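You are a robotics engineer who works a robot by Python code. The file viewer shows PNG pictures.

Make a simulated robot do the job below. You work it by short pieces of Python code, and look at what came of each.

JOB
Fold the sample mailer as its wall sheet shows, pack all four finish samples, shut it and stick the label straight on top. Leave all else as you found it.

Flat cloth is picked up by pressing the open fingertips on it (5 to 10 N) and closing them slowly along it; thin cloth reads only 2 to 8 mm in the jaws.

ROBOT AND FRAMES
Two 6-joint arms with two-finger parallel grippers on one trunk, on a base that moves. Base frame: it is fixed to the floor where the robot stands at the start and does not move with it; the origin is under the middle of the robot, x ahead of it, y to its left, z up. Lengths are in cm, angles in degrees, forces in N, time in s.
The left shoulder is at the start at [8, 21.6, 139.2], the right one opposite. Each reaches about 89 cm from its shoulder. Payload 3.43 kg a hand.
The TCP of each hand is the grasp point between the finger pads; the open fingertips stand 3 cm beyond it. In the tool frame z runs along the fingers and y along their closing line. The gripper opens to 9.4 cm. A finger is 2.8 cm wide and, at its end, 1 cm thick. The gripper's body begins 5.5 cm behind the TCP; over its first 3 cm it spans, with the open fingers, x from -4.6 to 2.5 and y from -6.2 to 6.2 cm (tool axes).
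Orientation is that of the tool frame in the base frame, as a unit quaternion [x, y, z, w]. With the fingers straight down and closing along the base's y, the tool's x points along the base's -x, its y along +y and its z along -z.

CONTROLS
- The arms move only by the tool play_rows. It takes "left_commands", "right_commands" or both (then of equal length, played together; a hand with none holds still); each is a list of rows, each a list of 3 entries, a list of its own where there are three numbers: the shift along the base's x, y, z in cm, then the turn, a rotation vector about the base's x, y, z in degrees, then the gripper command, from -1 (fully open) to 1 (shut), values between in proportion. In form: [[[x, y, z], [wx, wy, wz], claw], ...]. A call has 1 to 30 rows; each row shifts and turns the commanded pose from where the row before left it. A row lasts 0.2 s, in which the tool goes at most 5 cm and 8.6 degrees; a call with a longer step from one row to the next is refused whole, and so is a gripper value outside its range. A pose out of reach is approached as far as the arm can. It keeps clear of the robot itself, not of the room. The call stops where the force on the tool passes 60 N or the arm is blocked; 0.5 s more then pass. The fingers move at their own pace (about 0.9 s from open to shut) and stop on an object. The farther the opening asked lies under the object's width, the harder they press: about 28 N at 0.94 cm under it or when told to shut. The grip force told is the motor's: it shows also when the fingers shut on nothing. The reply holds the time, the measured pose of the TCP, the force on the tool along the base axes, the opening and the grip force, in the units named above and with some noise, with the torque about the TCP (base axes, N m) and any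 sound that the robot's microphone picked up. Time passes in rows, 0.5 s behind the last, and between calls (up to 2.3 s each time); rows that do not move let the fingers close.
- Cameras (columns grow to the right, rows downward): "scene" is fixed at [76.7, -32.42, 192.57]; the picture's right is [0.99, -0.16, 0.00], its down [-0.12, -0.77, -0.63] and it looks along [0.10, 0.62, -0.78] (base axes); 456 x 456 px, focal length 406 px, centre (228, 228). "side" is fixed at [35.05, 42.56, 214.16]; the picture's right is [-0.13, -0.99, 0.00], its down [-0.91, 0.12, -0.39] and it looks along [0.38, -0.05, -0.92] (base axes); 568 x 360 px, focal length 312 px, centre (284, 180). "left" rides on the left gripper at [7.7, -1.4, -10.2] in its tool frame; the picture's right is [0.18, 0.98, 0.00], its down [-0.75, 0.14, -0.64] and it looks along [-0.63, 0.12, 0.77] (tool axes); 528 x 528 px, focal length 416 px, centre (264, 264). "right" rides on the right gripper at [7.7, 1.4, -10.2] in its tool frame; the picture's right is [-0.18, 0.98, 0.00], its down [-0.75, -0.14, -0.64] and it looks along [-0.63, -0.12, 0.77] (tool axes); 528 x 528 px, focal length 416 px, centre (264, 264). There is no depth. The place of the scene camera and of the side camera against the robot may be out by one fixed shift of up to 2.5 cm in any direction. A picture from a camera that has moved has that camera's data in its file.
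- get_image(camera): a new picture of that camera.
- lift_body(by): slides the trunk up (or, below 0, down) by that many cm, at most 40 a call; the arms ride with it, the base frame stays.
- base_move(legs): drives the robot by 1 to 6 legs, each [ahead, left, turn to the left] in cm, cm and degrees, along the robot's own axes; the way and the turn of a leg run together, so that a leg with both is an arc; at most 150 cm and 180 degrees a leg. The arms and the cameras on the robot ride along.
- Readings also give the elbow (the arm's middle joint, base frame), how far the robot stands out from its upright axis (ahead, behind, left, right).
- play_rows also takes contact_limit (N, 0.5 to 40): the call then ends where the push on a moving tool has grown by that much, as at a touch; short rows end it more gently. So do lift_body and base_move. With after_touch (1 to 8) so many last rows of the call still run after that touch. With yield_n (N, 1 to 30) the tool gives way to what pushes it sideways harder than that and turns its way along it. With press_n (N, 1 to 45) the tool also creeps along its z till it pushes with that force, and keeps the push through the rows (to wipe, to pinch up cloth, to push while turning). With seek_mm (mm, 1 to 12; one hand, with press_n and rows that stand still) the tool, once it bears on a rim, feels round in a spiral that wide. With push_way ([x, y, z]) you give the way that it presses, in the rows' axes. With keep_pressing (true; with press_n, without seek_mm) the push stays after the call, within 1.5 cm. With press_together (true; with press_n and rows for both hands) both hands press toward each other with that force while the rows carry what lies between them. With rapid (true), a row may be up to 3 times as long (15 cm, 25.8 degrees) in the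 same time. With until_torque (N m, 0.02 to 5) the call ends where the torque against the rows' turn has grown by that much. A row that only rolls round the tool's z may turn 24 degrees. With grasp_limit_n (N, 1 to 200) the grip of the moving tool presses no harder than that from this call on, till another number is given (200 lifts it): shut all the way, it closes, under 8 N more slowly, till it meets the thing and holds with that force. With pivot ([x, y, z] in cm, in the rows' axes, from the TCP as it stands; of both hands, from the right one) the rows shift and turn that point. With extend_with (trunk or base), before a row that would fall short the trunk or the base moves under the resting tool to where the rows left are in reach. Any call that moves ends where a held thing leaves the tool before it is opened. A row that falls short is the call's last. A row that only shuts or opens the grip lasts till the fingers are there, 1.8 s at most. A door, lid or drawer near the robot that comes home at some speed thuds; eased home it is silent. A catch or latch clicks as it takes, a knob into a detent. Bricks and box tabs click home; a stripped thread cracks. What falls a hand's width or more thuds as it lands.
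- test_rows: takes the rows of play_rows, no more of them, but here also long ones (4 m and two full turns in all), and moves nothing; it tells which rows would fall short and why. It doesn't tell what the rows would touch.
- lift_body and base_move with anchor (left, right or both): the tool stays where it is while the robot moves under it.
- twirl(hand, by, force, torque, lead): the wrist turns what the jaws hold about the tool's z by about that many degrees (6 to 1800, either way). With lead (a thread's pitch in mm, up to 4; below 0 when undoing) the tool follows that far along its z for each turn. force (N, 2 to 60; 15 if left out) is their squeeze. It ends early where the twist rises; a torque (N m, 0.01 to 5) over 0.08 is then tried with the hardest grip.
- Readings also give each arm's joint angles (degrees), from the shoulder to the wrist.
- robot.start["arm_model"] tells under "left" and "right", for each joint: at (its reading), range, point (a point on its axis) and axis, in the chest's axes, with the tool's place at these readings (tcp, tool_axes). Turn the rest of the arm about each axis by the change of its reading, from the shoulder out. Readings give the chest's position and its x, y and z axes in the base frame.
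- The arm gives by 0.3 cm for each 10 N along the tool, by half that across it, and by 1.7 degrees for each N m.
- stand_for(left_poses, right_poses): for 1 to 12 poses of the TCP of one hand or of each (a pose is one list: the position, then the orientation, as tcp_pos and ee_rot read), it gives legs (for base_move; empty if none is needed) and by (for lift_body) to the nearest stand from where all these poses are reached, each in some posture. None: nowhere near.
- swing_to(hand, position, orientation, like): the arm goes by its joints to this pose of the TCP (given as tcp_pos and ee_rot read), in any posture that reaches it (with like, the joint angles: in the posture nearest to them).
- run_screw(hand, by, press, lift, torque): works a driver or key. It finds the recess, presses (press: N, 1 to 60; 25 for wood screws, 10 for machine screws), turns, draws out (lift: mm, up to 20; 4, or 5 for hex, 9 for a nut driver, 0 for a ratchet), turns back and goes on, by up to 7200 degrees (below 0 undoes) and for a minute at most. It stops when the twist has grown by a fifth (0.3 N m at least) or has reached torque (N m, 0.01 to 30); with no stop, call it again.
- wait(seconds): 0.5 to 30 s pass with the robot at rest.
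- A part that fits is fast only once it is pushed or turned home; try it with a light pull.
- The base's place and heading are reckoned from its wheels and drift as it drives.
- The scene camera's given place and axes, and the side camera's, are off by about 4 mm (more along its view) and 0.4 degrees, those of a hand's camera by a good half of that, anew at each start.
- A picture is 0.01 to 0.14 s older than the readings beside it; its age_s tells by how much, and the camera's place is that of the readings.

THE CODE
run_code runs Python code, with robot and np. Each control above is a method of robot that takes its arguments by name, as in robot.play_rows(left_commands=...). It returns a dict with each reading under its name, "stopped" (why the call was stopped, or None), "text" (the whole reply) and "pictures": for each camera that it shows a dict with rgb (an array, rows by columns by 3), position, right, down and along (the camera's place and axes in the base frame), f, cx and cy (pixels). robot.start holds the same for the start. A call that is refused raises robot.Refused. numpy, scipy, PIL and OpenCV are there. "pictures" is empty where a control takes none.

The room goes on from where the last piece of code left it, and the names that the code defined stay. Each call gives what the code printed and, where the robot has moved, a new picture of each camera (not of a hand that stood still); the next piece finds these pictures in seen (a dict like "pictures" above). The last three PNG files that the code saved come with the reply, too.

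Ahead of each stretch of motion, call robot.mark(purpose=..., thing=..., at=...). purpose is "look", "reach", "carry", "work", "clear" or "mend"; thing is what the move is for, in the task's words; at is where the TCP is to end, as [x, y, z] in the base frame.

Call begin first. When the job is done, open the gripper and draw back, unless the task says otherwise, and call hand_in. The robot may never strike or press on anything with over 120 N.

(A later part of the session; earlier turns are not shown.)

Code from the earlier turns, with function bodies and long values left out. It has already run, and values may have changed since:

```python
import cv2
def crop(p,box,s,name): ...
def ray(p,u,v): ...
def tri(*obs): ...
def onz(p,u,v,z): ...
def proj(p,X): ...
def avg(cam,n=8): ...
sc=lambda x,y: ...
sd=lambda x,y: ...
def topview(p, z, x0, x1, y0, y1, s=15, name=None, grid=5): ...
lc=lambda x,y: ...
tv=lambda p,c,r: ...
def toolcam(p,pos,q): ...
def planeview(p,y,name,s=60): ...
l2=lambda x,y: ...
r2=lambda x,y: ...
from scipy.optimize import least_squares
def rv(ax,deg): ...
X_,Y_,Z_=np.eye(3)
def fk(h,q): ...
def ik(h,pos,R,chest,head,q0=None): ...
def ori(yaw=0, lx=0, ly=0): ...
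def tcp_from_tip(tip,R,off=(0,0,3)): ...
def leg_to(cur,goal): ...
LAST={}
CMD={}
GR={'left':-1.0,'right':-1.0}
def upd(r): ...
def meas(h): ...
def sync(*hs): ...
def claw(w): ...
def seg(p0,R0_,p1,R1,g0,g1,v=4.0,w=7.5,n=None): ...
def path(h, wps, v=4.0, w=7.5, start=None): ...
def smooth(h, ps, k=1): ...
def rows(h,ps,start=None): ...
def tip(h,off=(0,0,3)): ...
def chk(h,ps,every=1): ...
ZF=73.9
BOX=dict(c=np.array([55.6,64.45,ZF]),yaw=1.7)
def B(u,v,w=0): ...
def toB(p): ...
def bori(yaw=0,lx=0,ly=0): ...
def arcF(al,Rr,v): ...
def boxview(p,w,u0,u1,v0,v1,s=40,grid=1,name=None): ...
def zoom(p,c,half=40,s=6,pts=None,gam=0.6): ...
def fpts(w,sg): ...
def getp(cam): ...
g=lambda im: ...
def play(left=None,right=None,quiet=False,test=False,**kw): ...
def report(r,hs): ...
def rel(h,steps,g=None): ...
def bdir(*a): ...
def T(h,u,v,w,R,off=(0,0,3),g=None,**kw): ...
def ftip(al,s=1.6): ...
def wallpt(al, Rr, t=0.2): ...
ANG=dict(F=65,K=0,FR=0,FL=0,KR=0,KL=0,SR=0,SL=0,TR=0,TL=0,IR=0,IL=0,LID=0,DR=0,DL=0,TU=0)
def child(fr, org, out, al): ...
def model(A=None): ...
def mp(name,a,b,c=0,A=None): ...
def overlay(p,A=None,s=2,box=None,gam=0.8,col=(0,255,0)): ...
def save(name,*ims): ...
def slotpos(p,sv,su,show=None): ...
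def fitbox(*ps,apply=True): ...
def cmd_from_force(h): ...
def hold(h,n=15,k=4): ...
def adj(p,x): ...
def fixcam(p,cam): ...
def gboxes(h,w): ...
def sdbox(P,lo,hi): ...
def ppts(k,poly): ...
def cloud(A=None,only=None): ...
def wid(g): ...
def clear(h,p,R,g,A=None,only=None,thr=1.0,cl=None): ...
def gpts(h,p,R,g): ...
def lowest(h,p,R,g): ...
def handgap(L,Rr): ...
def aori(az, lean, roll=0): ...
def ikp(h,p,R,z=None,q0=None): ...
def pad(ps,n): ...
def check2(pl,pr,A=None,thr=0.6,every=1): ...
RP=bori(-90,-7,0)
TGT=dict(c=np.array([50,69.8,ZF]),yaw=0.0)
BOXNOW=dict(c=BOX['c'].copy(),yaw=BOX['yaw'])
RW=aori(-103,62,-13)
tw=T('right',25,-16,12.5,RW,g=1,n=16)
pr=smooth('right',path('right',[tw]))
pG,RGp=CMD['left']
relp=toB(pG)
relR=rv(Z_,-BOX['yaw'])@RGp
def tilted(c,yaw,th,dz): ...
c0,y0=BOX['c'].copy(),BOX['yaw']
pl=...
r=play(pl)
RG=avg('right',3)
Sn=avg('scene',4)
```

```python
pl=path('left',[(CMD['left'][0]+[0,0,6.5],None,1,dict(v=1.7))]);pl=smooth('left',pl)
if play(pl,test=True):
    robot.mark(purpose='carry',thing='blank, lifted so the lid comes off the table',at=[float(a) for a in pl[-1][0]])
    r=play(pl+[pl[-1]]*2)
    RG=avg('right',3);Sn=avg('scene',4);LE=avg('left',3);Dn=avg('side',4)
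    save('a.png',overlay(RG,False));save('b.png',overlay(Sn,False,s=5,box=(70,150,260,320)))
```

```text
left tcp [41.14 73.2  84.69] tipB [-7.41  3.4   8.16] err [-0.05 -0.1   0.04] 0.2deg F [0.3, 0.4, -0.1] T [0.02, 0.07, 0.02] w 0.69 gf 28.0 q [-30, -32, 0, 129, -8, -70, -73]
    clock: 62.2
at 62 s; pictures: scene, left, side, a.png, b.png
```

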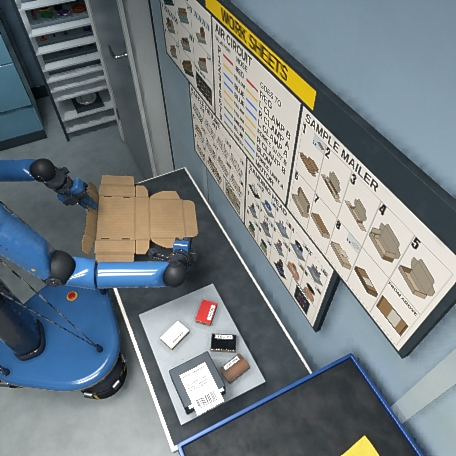

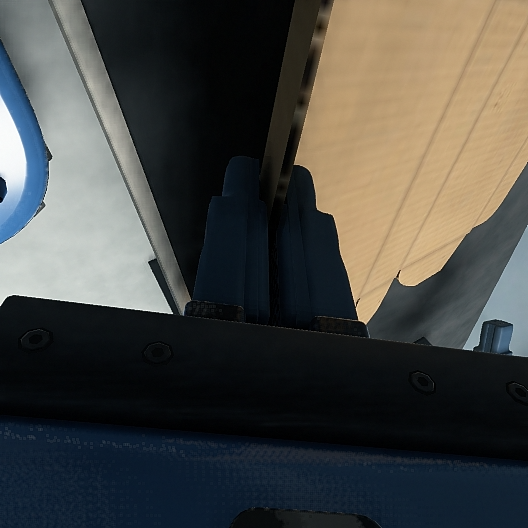

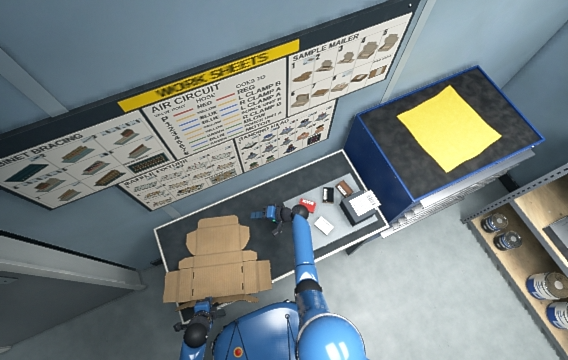

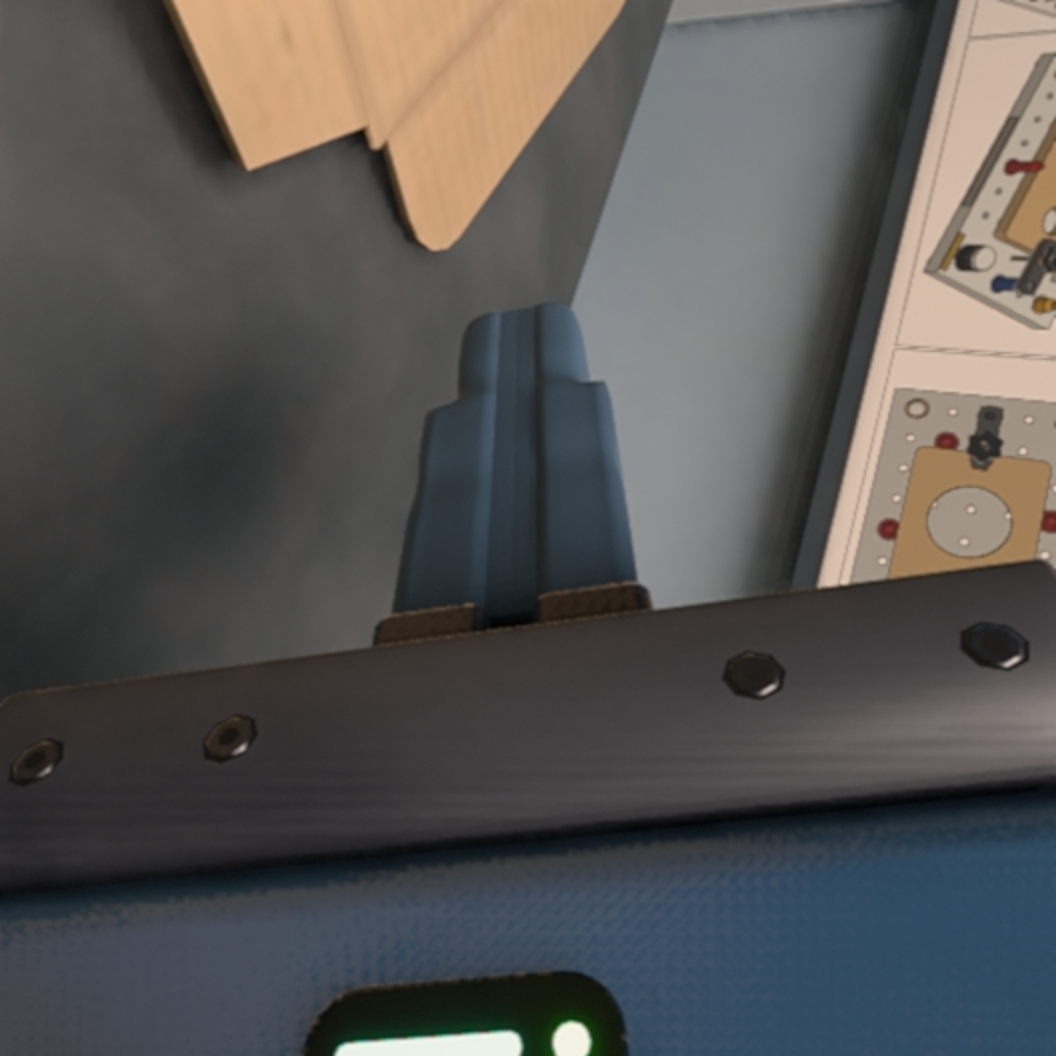

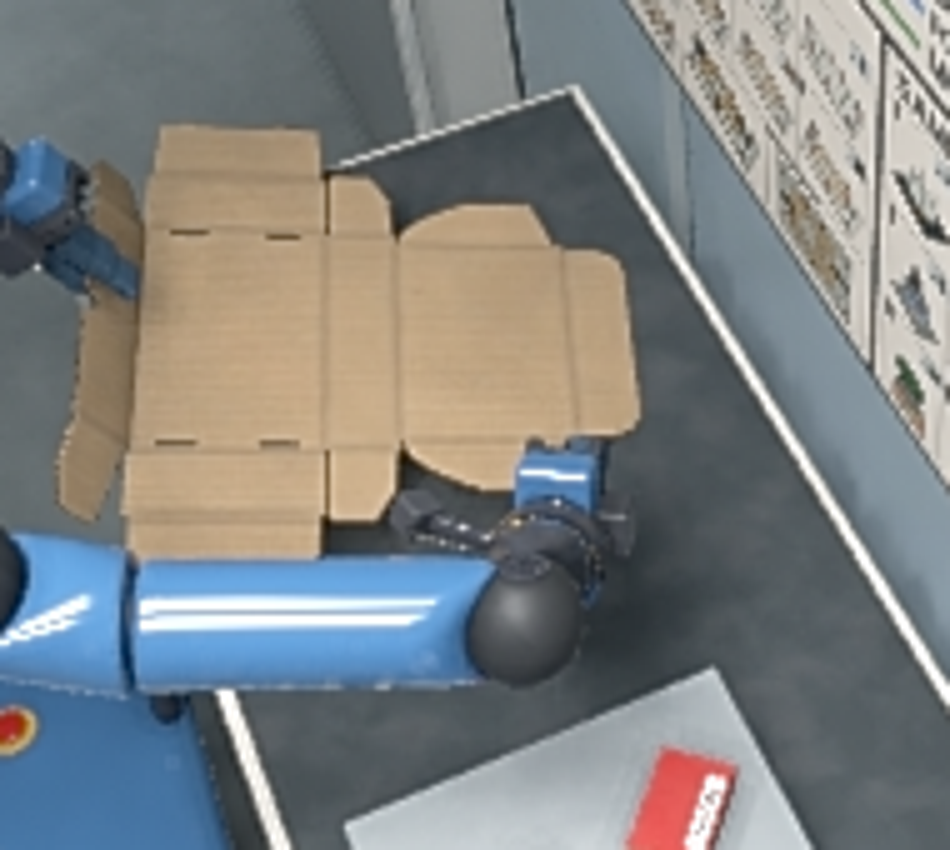

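```python
def tcloud(A,tilt,lift):
    cl=cloud(A);piv=B(-6.65,0,-0.1);Rb=rv(Z_,BOX['yaw']);Rt_=Rb@rv(Y_,-tilt)@Rb.T
    return {k:piv+(P-piv)@Rt_.T+[0,0,lift] for k,P in cl.items()}
cl=tcloud(dict(F=50),-11.2,7.0)
im=overlay(RG,False)
for k in('DR','LID','TU'):
    for u,v in proj(RG,cl[k][::3])*2:
        if 0<u<1056 and 0<v<1056: cv2.circle(im,(int(u),int(v)),1,(0,255,0),-1)
save('a.png',im[:500,:800])
RW1=aori(-98,55,-8)
for a in[(17,-16,.9),(17,-13.5,.9),(17.5,-12,1.6)]:
    q=T('right',*a,RW1);print(a,clear('right',q[0],q[1],1,cl=cl,thr=2)[:4],lowest('right',q[0],q[1],1),ikp('right',q[0],q[1]))
```

```text
(17, -16, 0.9) [(1.5, 'DR', 'fp')] {'fp': 0.9, 'fm': 0.0, 'body': 0.7, 'cam': 7.4} m38 [16, 6, 71, 57, -77, -8]
(17, -13.5, 0.9) [(-0.39, 'DR', 'fp'), (0.62, 'DR', 'fm'), (1.05, 'DR', 'fp2'), (1.4, 'DR', 'fm2')] {'fp': 0.9, 'fm': 0.0, 'body': 0.7, 'cam': 7.4} m41 [13, 6, 71, 57, -74, -5]
(17.5, -12, 1.6) [(-0.51, 'DR', 'fm'), (-0.51, 'DR', 'fp'), (0.18, 'DR', 'fm2'), (0.38, 'DR', 'fp2')] {'fp': 1.6, 'fm': 0.7, 'body': 1.4, 'cam': 8.1} m42 [10, 7, 71, 57, -73, -3]
at 62 s; pictures: a.png
```

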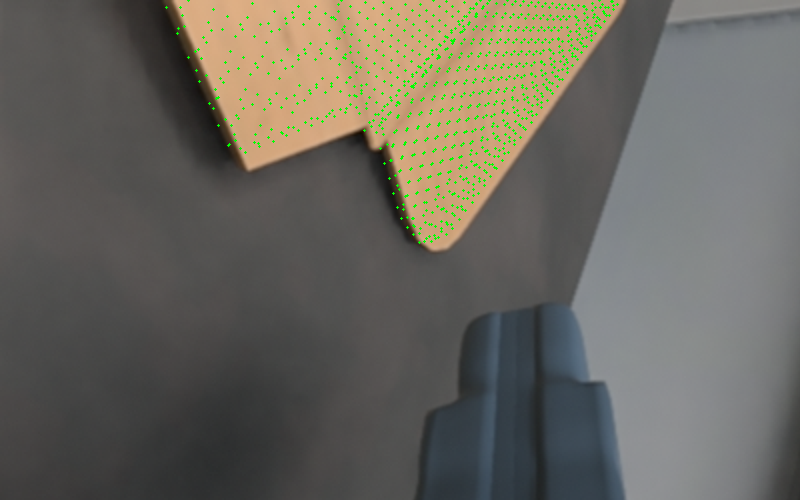

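```python
RW=aori(-100,62,-10)
pr=path('right',[T('right',15.8,-17.5,2.5,RW1,v_=None) if False else T('right',15.8,-17.3,2.2,RW1,n=4),T('right',15.3,-15.5,0.95,RW1,n=2),T('right',15.3,-12.3,0.95,RW1,n=2),T('right',17.0,-11,1.9,RW1,n=1),T('right',19.5,-10.8,2.5,RW,n=2)])
pl0=[(*CMD['left'],1)]*9
pl=pl0+[(*tilted(TGT['c'],0,th,dz),1) for th,dz in[(21,6.2),(19,4.4),(17,2.6),(15,1.1),(14,0.3),(14,0.1)]]
for i,q in enumerate(pr): print(i,clear('right',*q,cl=cl,thr=.8)[:2],lowest('right',*q))
if play(pl,pr,test=True):
    robot.mark(purpose='reach',thing='under the lid, to raise the back wall',at=[float(a) for a in pr[-1][0]])
    r=play(pl,pr)
    RG=avg('right',3);Sn=avg('scene',4);LE=avg('left',3)
    save('a.png',overlay(RG,False));save('b.png',overlay(Sn,False,s=5,box=(70,150,260,320)))
```

```text
0 [] {'fp': 6.6, 'fm': 5.7, 'body': 5.5, 'cam': 12.1}
1 [] {'fp': 5.1, 'fm': 4.2, 'body': 4.3, 'cam': 11.0}
2 [] {'fp': 3.7, 'fm': 2.8, 'body': 3.1, 'cam': 9.8}
3 [] {'fp': 2.2, 'fm': 1.3, 'body': 2.0, 'cam': 8.7}
4 [] {'fp': 1.6, 'fm': 0.7, 'body': 1.4, 'cam': 8.1}
5 [] {'fp': 1.0, 'fm': 0.1, 'body': 0.7, 'cam': 7.5}
6 [(0.1, 'DR', 'fp')] {'fp': 1.0, 'fm': 0.1, 'body': 0.7, 'cam': 7.5}
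7 [(-0.51, 'DR', 'fp'), (0.29, 'DR', 'fm')] {'fp': 1.0, 'fm': 0.1, 'body': 0.7, 'cam': 7.5}
8 [(-0.52, 'DR', 'fm'), (-0.36, 'DR', 'fp')] {'fp': 1.9, 'fm': 1.0, 'body': 1.7, 'cam': 8.4}
9 [(-0.52, 'DR', 'fm'), (-0.17, 'DR', 'fm2')] {'fp': 2.2, 'fm': 1.3, 'body': 1.4, 'cam': 8.1}
10 [(-0.29, 'DR', 'fm'), (0.08, 'DR', 'fm2')] {'fp': 2.5, 'fm': 1.6, 'body': 1.0, 'cam': 7.7}
left tcp [41.84 73.34 78.08] tipB [-7.08  3.56  1.38] err [0.1  0.04 0.07] 0.7deg F [1.5, 1.3, 1.0] T [0.04, -0.11, 0.56] w 0.76 gf 28.0 q [-28, -26, 0, 117, -5, -70, -75]
right tcp [68.7  56.33 77.81] tipB [ 19.16 -10.86   2.51] err [-0.34 -0.06  0.  ] 0.2deg F [-1.7, -0.7, -1.4] T [-0.03, -0.04, 0.03] w 0.02 gf 22.1 q [11, 9, 0, 65, 66, -71, -8]
    clock: 65.6
at 66 s; pictures: scene, right, left, side, a.png, b.png
```

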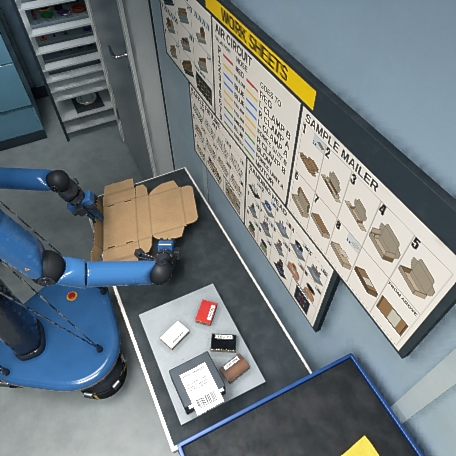

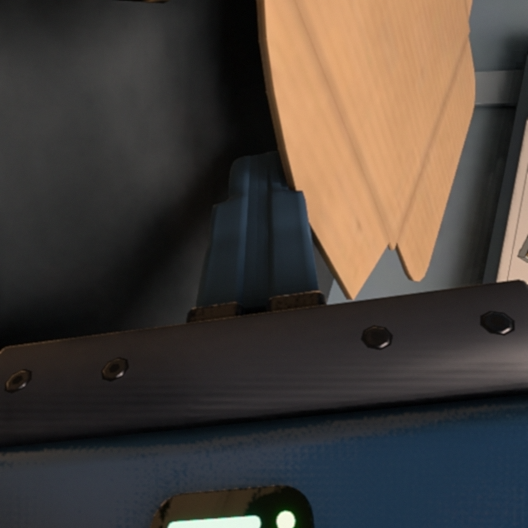

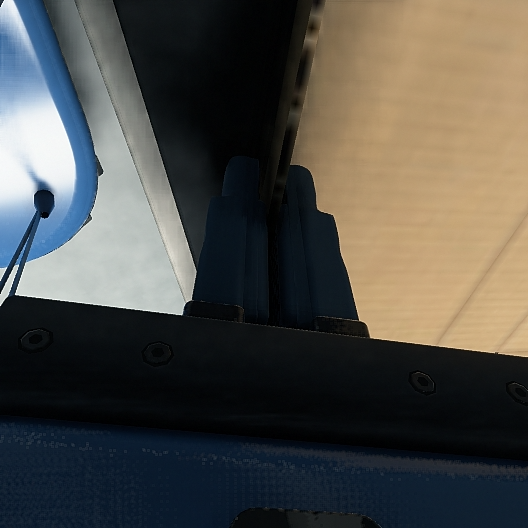

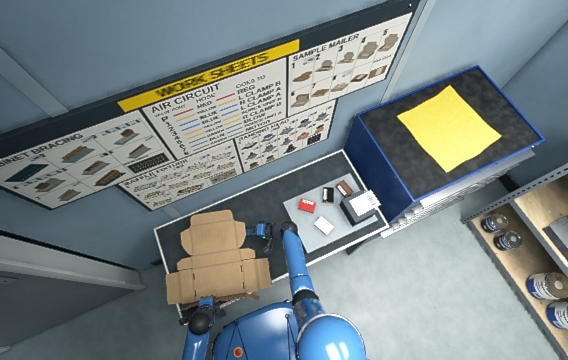

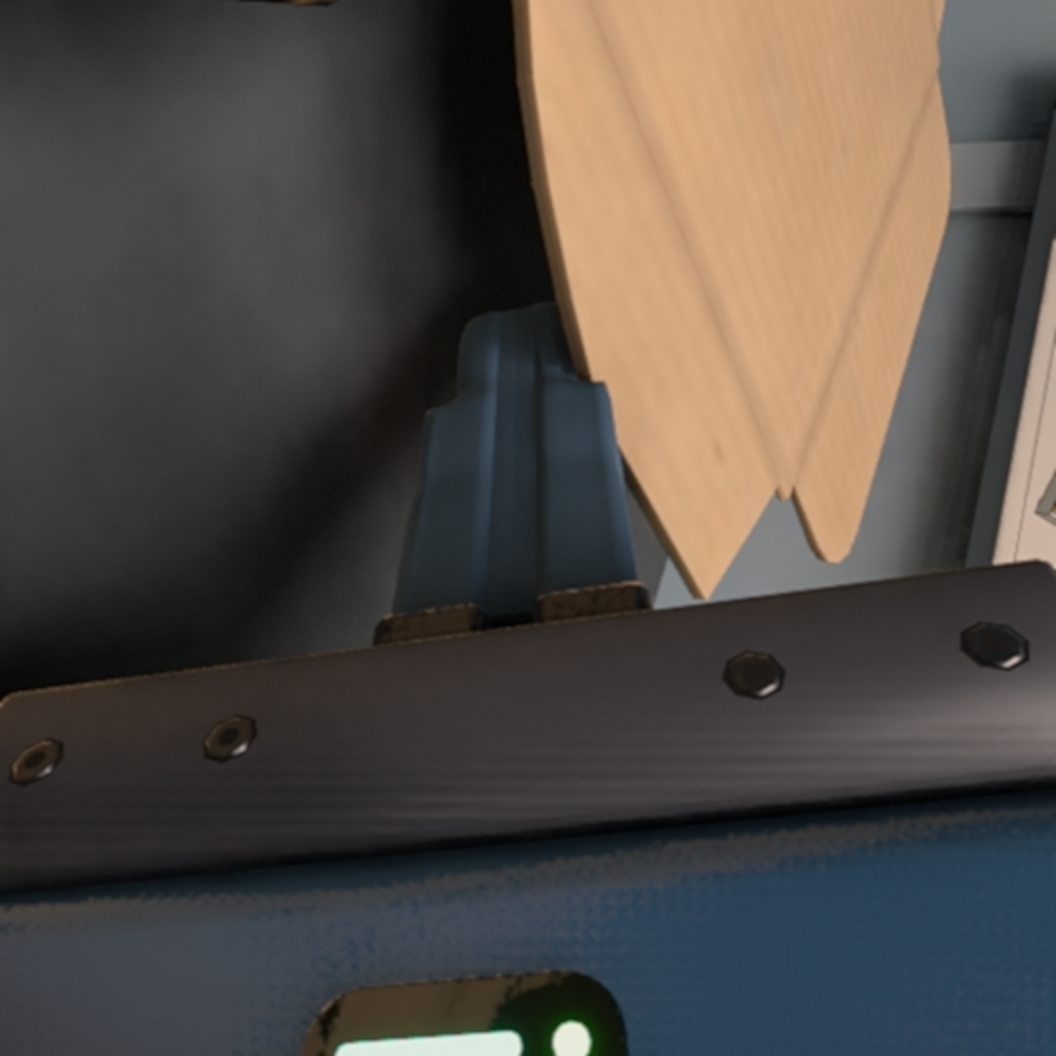

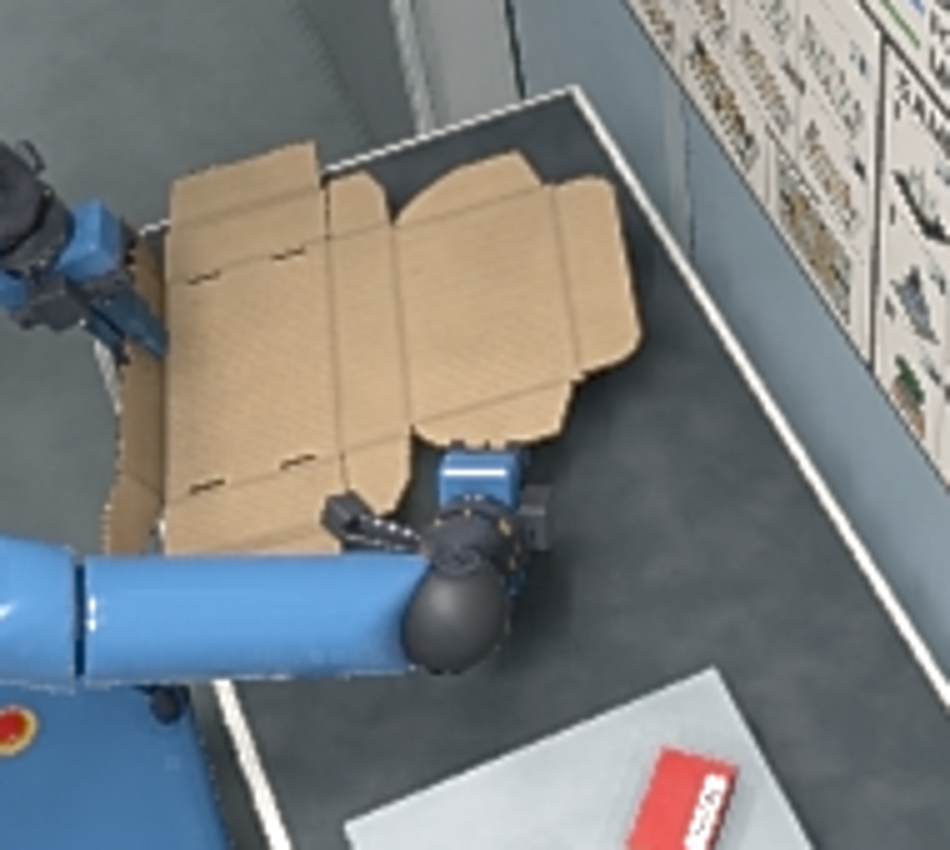

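```python
def rigid(x,P):  # du,dv,dw,yaw,tilt,roll about the front crease's middle
    piv=np.array([-6.55,0,0]);R=rv(Z_,x[3])@rv(Y_,-x[4])@rv(X_,x[5])
    return np.array([B(*(piv+x[:3]+R@(np.array(p,float)-piv))) for p in P])
s5=lambda x,y:(70+x/5,150+y/5)
obs=[(Sn,s5(203,278),(-3.45,10.15,0)),(Sn,s5(290,255),(3.45,10.15,0)),(Sn,s5(207,486),(-3.45,-10.15,0)),(Sn,s5(298,461),(3.45,-10.15,0)),(Sn,s5(314,141),(6.3,21.8,0)),(Sn,s5(174,182),(-6.3,21.8,0)),(Sn,s5(518,151),(22.4,13.9,0)),(Sn,s5(561,432),(22.4,-13.9,0)),
(RG,(707/2,597/2),(22.4,-13.9,0)),(RG,(785/2,497/2),(24.5,-9.65,0)),(RG,(779/2,487/2),(23.8,-9.6,0))]
s_=least_squares(lambda x:np.concatenate([(proj(p,rigid(x,[m])[0])-np.array(uv))/(0.6 if p is Sn else 3) for p,uv,m in obs]),np.array([0,0,0,2,10,0.]))
print(s_.x.round(2),np.abs(s_.fun).max());XB=s_.x
for m in[(17.4,-13.9,0),(22.4,-13.9,0),(23.8,-9.6,0),(24.5,-9.65,0),(27,-9.25,0)]: print(m,toB(rigid(XB,[m])[0]).round(2))
```

```text
[ 0.43  0.21  0.23  2.36 11.18  0.11] 1.686008551692017
(17.4, -13.9, 0) [ 17.93 -12.71   4.85]
(22.4, -13.9, 0) [ 22.83 -12.51   5.82]
(23.8, -9.6, 0) [24.02 -8.16  6.1 ]
(24.5, -9.65, 0) [24.71 -8.18  6.23]
(27, -9.25, 0) [27.15 -7.68  6.72]
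at 66 s; pictures: none, as the robot has not moved
```

```python
RW=aori(-97,70,-7)
pr=path('right',[T('right',20.2,-11.2,3.1,aori(-98,66,-8),n=1),T('right',20.9,-11.3,3.7,RW,n=2)])
pG=CMD['left'];up=-pG[1][:,2]
RHL=bori(-90,-25,4)
pl=[(pG[0],pG[1],1)]*2+[(pG[0],pG[1],claw(2.6))]*3
pl+=path('left',[(pG[0]+up*2.6,None,claw(2.6),dict(n=1)),(pG[0]+up*5.2,None,claw(2.0),dict(n=1)),T('left',-6.8,3.3,7.0,RHL,g=1,n=2),T('left',-4.4,3.3,5.5,RHL,g=1,n=2),T('left',-2.6,3.3,1.9,RHL,g=1,n=3)],start=(pG[0],pG[1],claw(2.6)))
print(lowest('right',*pr[-1]))
if play(pl,pr,test=True):
    robot.mark(purpose='reach',thing='mailer bottom, to hold it down',at=[float(a) for a in pl[-1][0]])
    r=play(pl,pr)
    RG=avg('right',3);Sn=avg('scene',4);LE=avg('left',3)
    save('a.png',overlay(RG,False,s=1),overlay(LE,False,s=1));save('b.png',overlay(Sn,False,s=5,box=(70,150,260,320)))
```

```text
{'fp': 3.7, 'fm': 2.7, 'body': 0.8, 'cam': 7.3}
left tcp [46.16 73.3  78.45] tipB [-2.58  3.3   1.83] err [ 0.03  0.01 -0.06] 0.3deg F [-0.9, -0.4, 0.1] T [0.0, 0.02, -0.02] w 0.0 gf 22.2 q [-22, -22, 0, 114, 0, -67, -82]
right tcp [70.37 55.64 78.73] tipB [ 20.72 -11.36   3.81] err [-0.19 -0.06  0.1 ] 0.2deg F [-0.1, 0.3, 0.4] T [-0.02, 0.0, 0.01] w 0.02 gf 21.9 q [14, 15, 0, 53, 74, -75, -18]
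    clock: 69.0
at 69 s; pictures: scene, right, left, side, a.png, b.png
```

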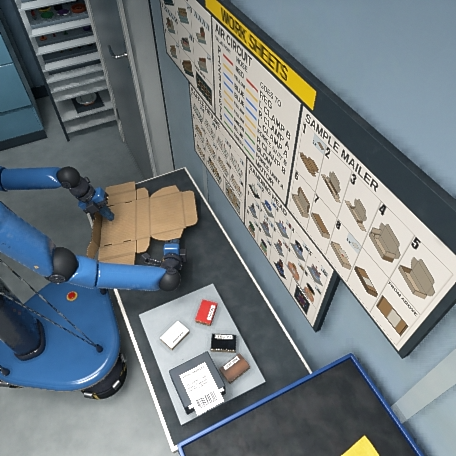

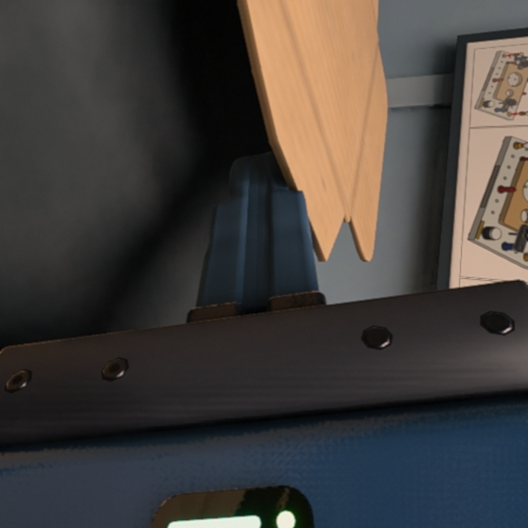

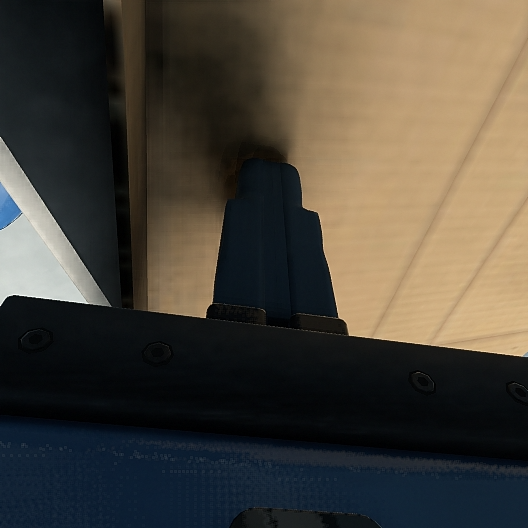

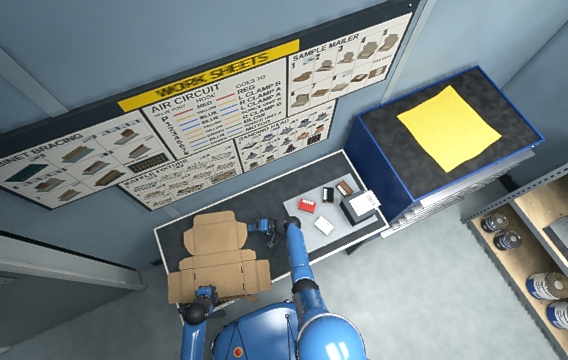

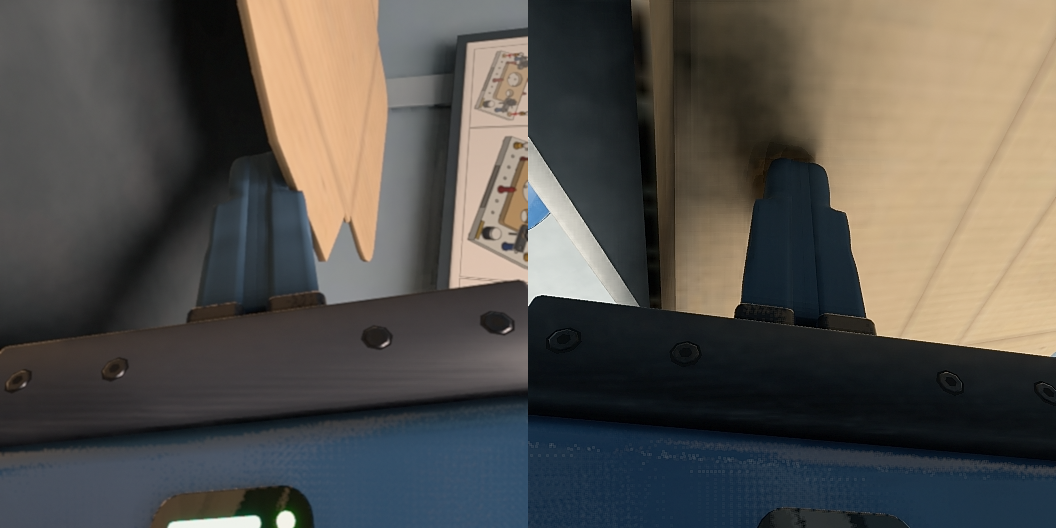

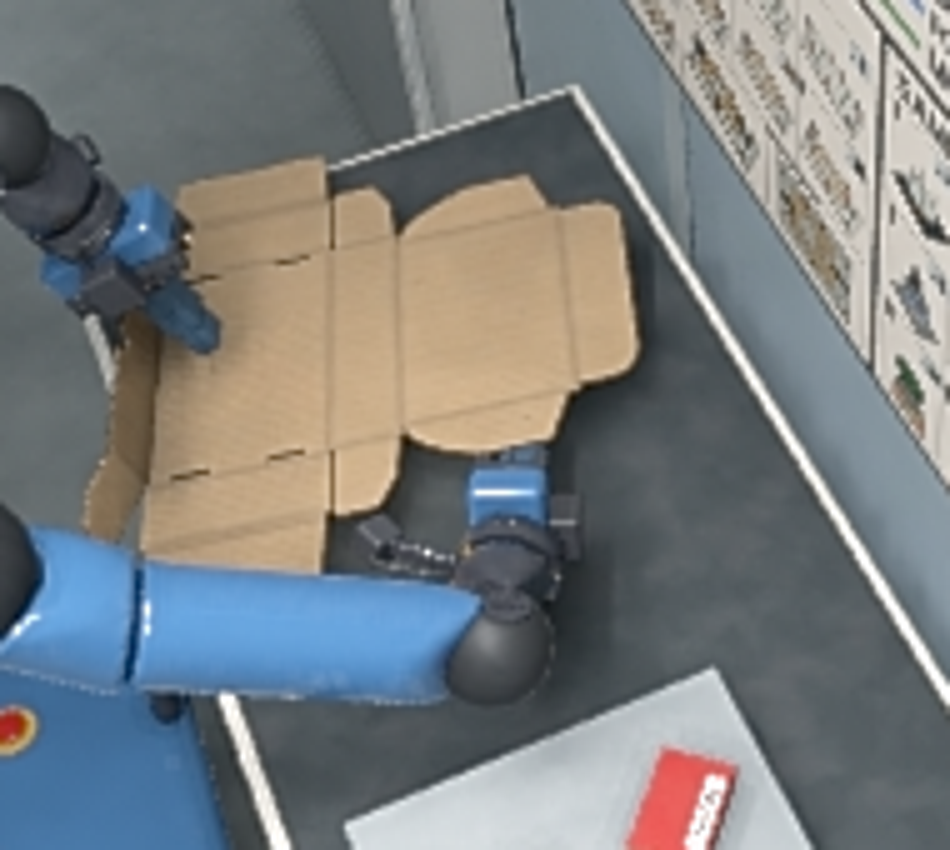

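```python
robot.mark(purpose='work',thing='press the bottom down, back wall starts to fold',at=[float(a) for a in CMD['left'][0]+[0,0,-1.4]])
r=play(path('left',[T('left',-2.6,3.3,0.5,RHL,g=1,n=3)]))
r=hold('left',35,4);print(r['right_force'])
RG=avg('right',3);Sn=avg('scene',4);LE=avg('left',3);fitbox(Sn,LE)
save('a.png',overlay(RG,dict(K=21),s=1),overlay(LE,dict(K=21),s=1));save('b.png',overlay(Sn,dict(K=21),s=5,box=(70,150,260,320)))
```

```text
left tcp [46.29 73.35 77.5 ] tipB [-2.44  3.36  0.89] err [0.16 0.06 0.39] 0.4deg F [0.5, -0.3, 6.6] T [0.08, -0.08, 0.01] w 0.0 gf 22.0 q [-22, -22, 0, 111, 0, -64, -82]
    clock: 69.9
left tcp [46.21 73.22 76.77] tipB [-2.47  3.24  0.18] err [ 0.08 -0.07  0.49] 1.1deg F [-3.1, 2.2, 32.5] T [0.25, -0.11, -0.09] w 0.0 gf 22.3 q [-23, -21, 0, 110, 0, -62, -81]
    clock: 71.2
[-0.7, 0.3, -2.8]
too few slots [] []
at 71 s; pictures: scene, left, side, a.png, b.png
```

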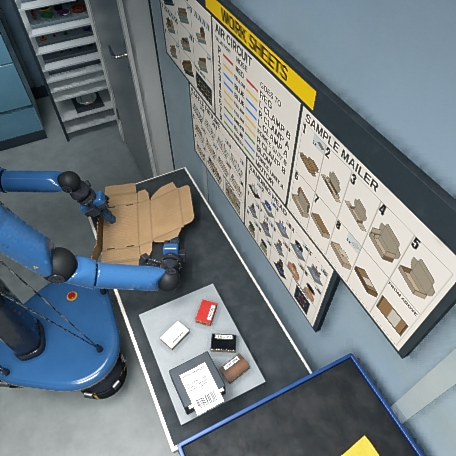

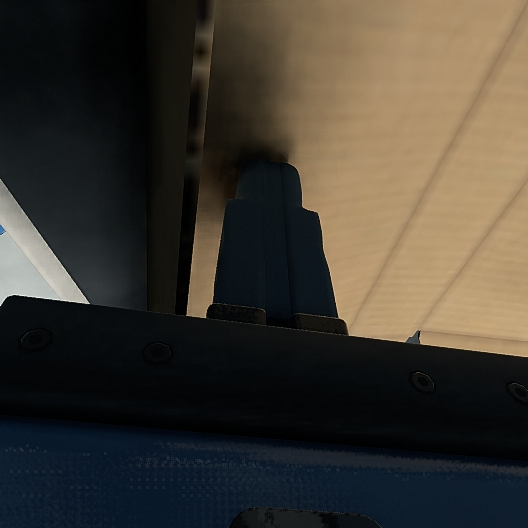

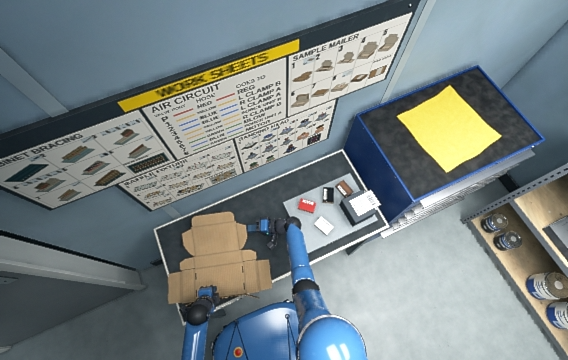

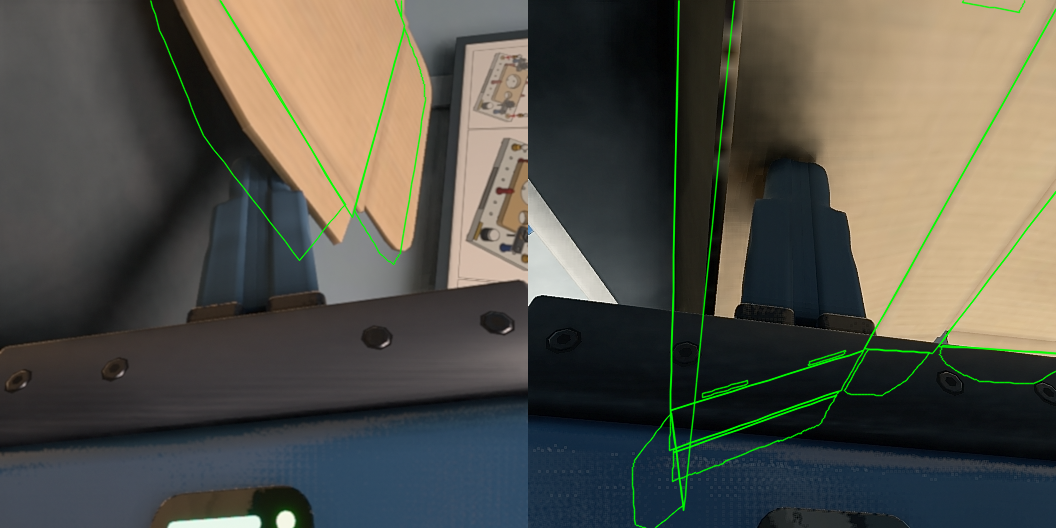

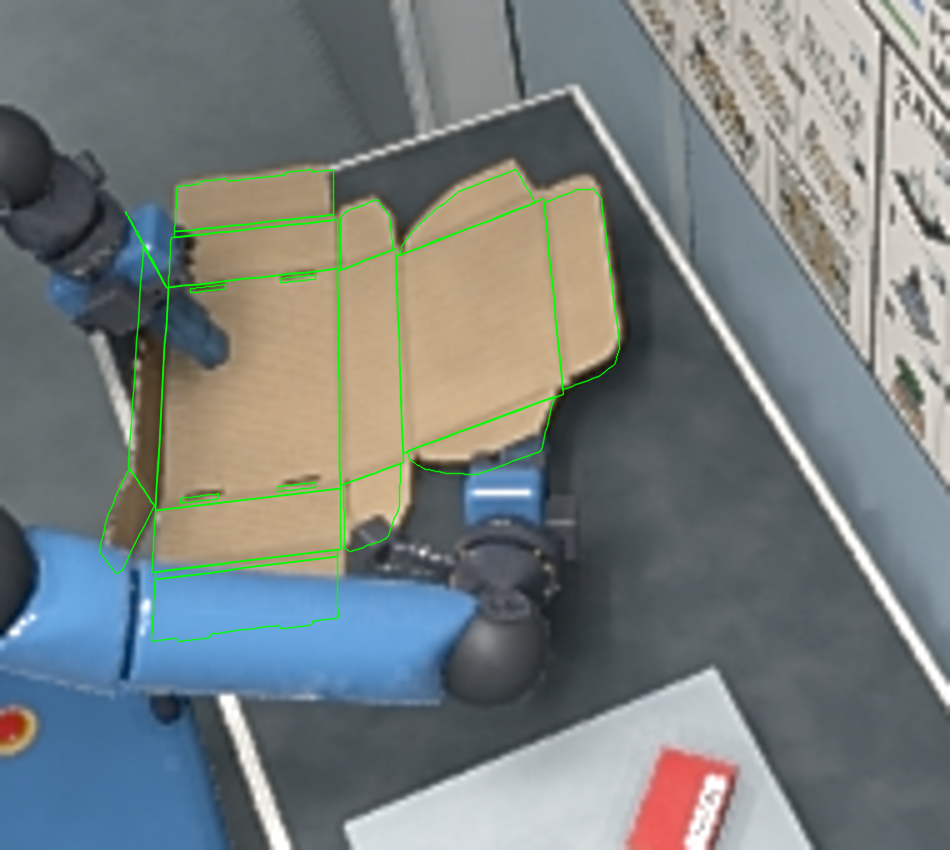

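```python
from scipy.optimize import minimize
def cardness(p,thr=0.11):
    im=np.asarray(p['rgb'],float);s=im.sum(-1)+20;return np.clip(((im[...,0]-im[...,2])/s-thr)/0.06+.5,0,1)
def occl(p):
    H,W=p['rgb'].shape[:2];m=np.zeros((H,W),np.uint8)
    for h in('left','right'):
        pp,R=meas(h)
        for nm,P in gpts(h,pp,R,claw(LAST[h+'_width'])).items():
            d=(P-p['position'])@p['along']
            if np.linalg.norm(P.mean(0)-p['position'])<6.5 and nm in('cam','arm'): continue
            P=P[d>1.5]
            if len(P)>2: cv2.fillConvexPoly(m,cv2.convexHull(proj(p,P).clip(-3000,3000).astype(np.int32)),1)
    im=np.asarray(p['rgb'],float);m|=((im[...,2]-im[...,0])>45).astype(np.uint8)
    return cv2.dilate(m,np.ones((5,5),np.uint8))
def rend(p,A,c,yaw,ss=3,roi=None):
    H,W=p['rgb'].shape[:2];x0,y0,x1,y1=roi or(0,0,W,H);m=np.zeros(((y1-y0)*ss,(x1-x0)*ss),np.uint8);Rb=rv(Z_,yaw);M=model(A)
    for k in ['floor']+[k for k in M if k.startswith('slot')]+[k for k in M if k!='floor' and not k.startswith('slot')]:
        (o,ex,ey,n),poly=M[k];q=np.array(poly,float)
        for t in((0,) if k.startswith('slot') else(0,-.25)):
            P=c+(o+q[:,:1]*ex+q[:,1:]*ey+t*n)@Rb.T;d=(P-p['position'])@p['along']
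            if d.min()<1.5:
                Q=[]
                for i in range(len(P)):
                    j=(i+1)%len(P)
                    if d[i]>=1.5:Q.append(P[i])
                    if (d[i]-1.5)*(d[j]-1.5)<0:Q.append(P[i]+(P[j]-P[i])*(1.5-d[i])/(d[j]-d[i]))
                if len(Q)<3: continue
                P=np.array(Q)
            cv2.fillPoly(m,[np.round((((proj(p,P)-[x0,y0])*ss-.5)*16).clip(-4e5,4e5)).astype(np.int32)],0 if k.startswith('slot') else 255,cv2.LINE_AA,4)
    return cv2.resize(m.astype(np.float32)/255,(x1-x0,y1-y0),interpolation=cv2.INTER_AREA)
def silfit(pics,names,pose=True,apply=True):
    D_=[]
    for p in pics:
        big=p['rgb'].shape[0]==528
        if big: roi=(0,0,528,360)
        else:
            uv=proj(p,np.vstack(list(cloud().values()))[::20]);H,W=p['rgb'].shape[:2]
            roi=(max(0,int(uv[:,0].min())-15),max(0,int(uv[:,1].min())-15),min(W,int(uv[:,0].max())+15),min(H,int(uv[:,1].max())+15))
        sl=(slice(roi[1],roi[3]),slice(roi[0],roi[2]));D_.append((p,roi,cardness(p)[sl].astype(np.float32),1-occl(p)[sl],big))
    x=np.array([0,0,0]+[ANG[n] for n in names],float);x0=x.copy();sc=np.array([.1,.1,.3]+[1.5]*len(names))
    def res(x,sig):
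        A=dict(zip(names,x[3:]));o=[]
        for p,roi,c,w,big in D_:
            e=(rend(p,A,B(x[0],x[1]),BOX['yaw']+x[2],1 if big else 3,roi)-c)*w
            e=cv2.GaussianBlur(e.astype(np.float32),(0,0),sig*(4 if big else 1));o.append(e[::3,::3].ravel()*.5 if big else e.ravel())
        return np.concatenate(o+[(x-x0)/sc*np.array([.02 if pose else 50]*3+[.02]*len(names))])
    for sig in(3,2,1.2,.8,.8):
        for it in range(2):
            r0=res(x,sig);J=np.stack([(res(x+sc*e,sig)-res(x-sc*e,sig))/2 for e in np.eye(len(x))],1)
            x=x-sc*np.clip(np.linalg.solve(J.T@J+1e-3*np.eye(len(x)),J.T@r0),-8,8)
    print('fit',x[:3].round(2),dict(zip(names,x[3:].round(1).tolist())))
    if apply: BOX['c']=B(x[0],x[1]);BOX['yaw']+=x[2];ANG.update(zip(names,x[3:]));print(BOX)
ANG.update(K=19,LID=4,DR=8,F=85)
Dn=avg('side',4)
silfit([Sn,Dn,RG,LE],['K','LID','DR','F','FR'])
save('a.png',overlay(RG,s=1),overlay(LE,s=1));save('b.png',overlay(Sn,s=5,box=(70,150,230,320)),overlay(Dn,s=5,box=(150,190,300,330)))
```

```text
fit [0.62 0.32 1.35] {'K': 4.2, 'LID': 24.1, 'DR': 24.0, 'F': 85.4, 'FR': -27.4}
{'c': array([50.61808308, 70.11956976, 73.9       ]), 'yaw': np.float64(1.350581286693042)}
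at 71 s; pictures: a.png, b.png
```

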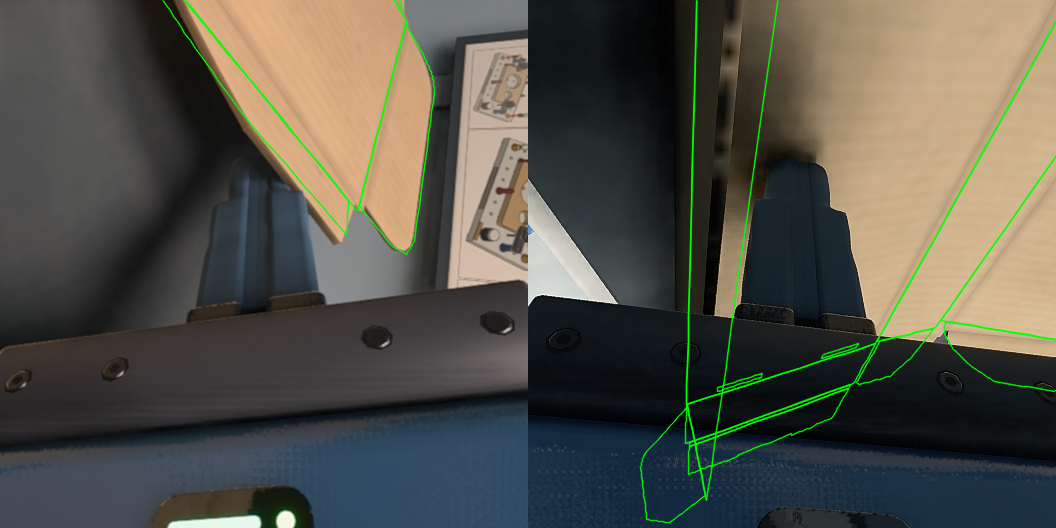

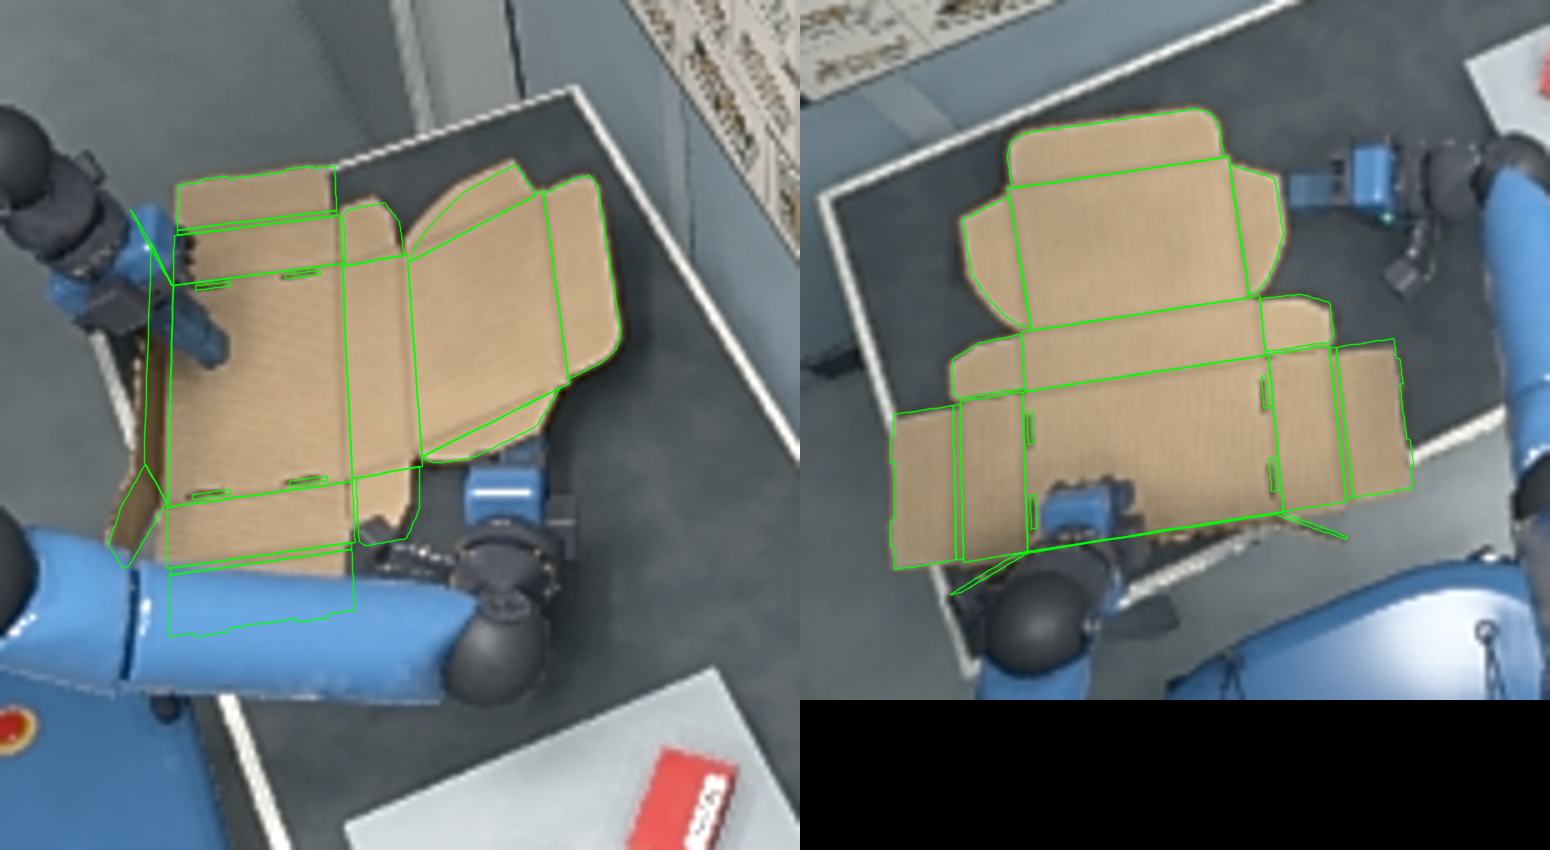

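```python
BOX.update(c=np.array([50.2,70.1,ZF]),yaw=1.0)
save('a.png',overlay(Sn,False,s=8,box=(90,175,205,270),gam=1))
save('b.png',overlay(RG,False,s=2,box=(150,0,450,300)),overlay(LE,False,s=2,box=(100,0,528,360),gam=.6))
```

```text
at 71 s; pictures: a.png, b.png
```

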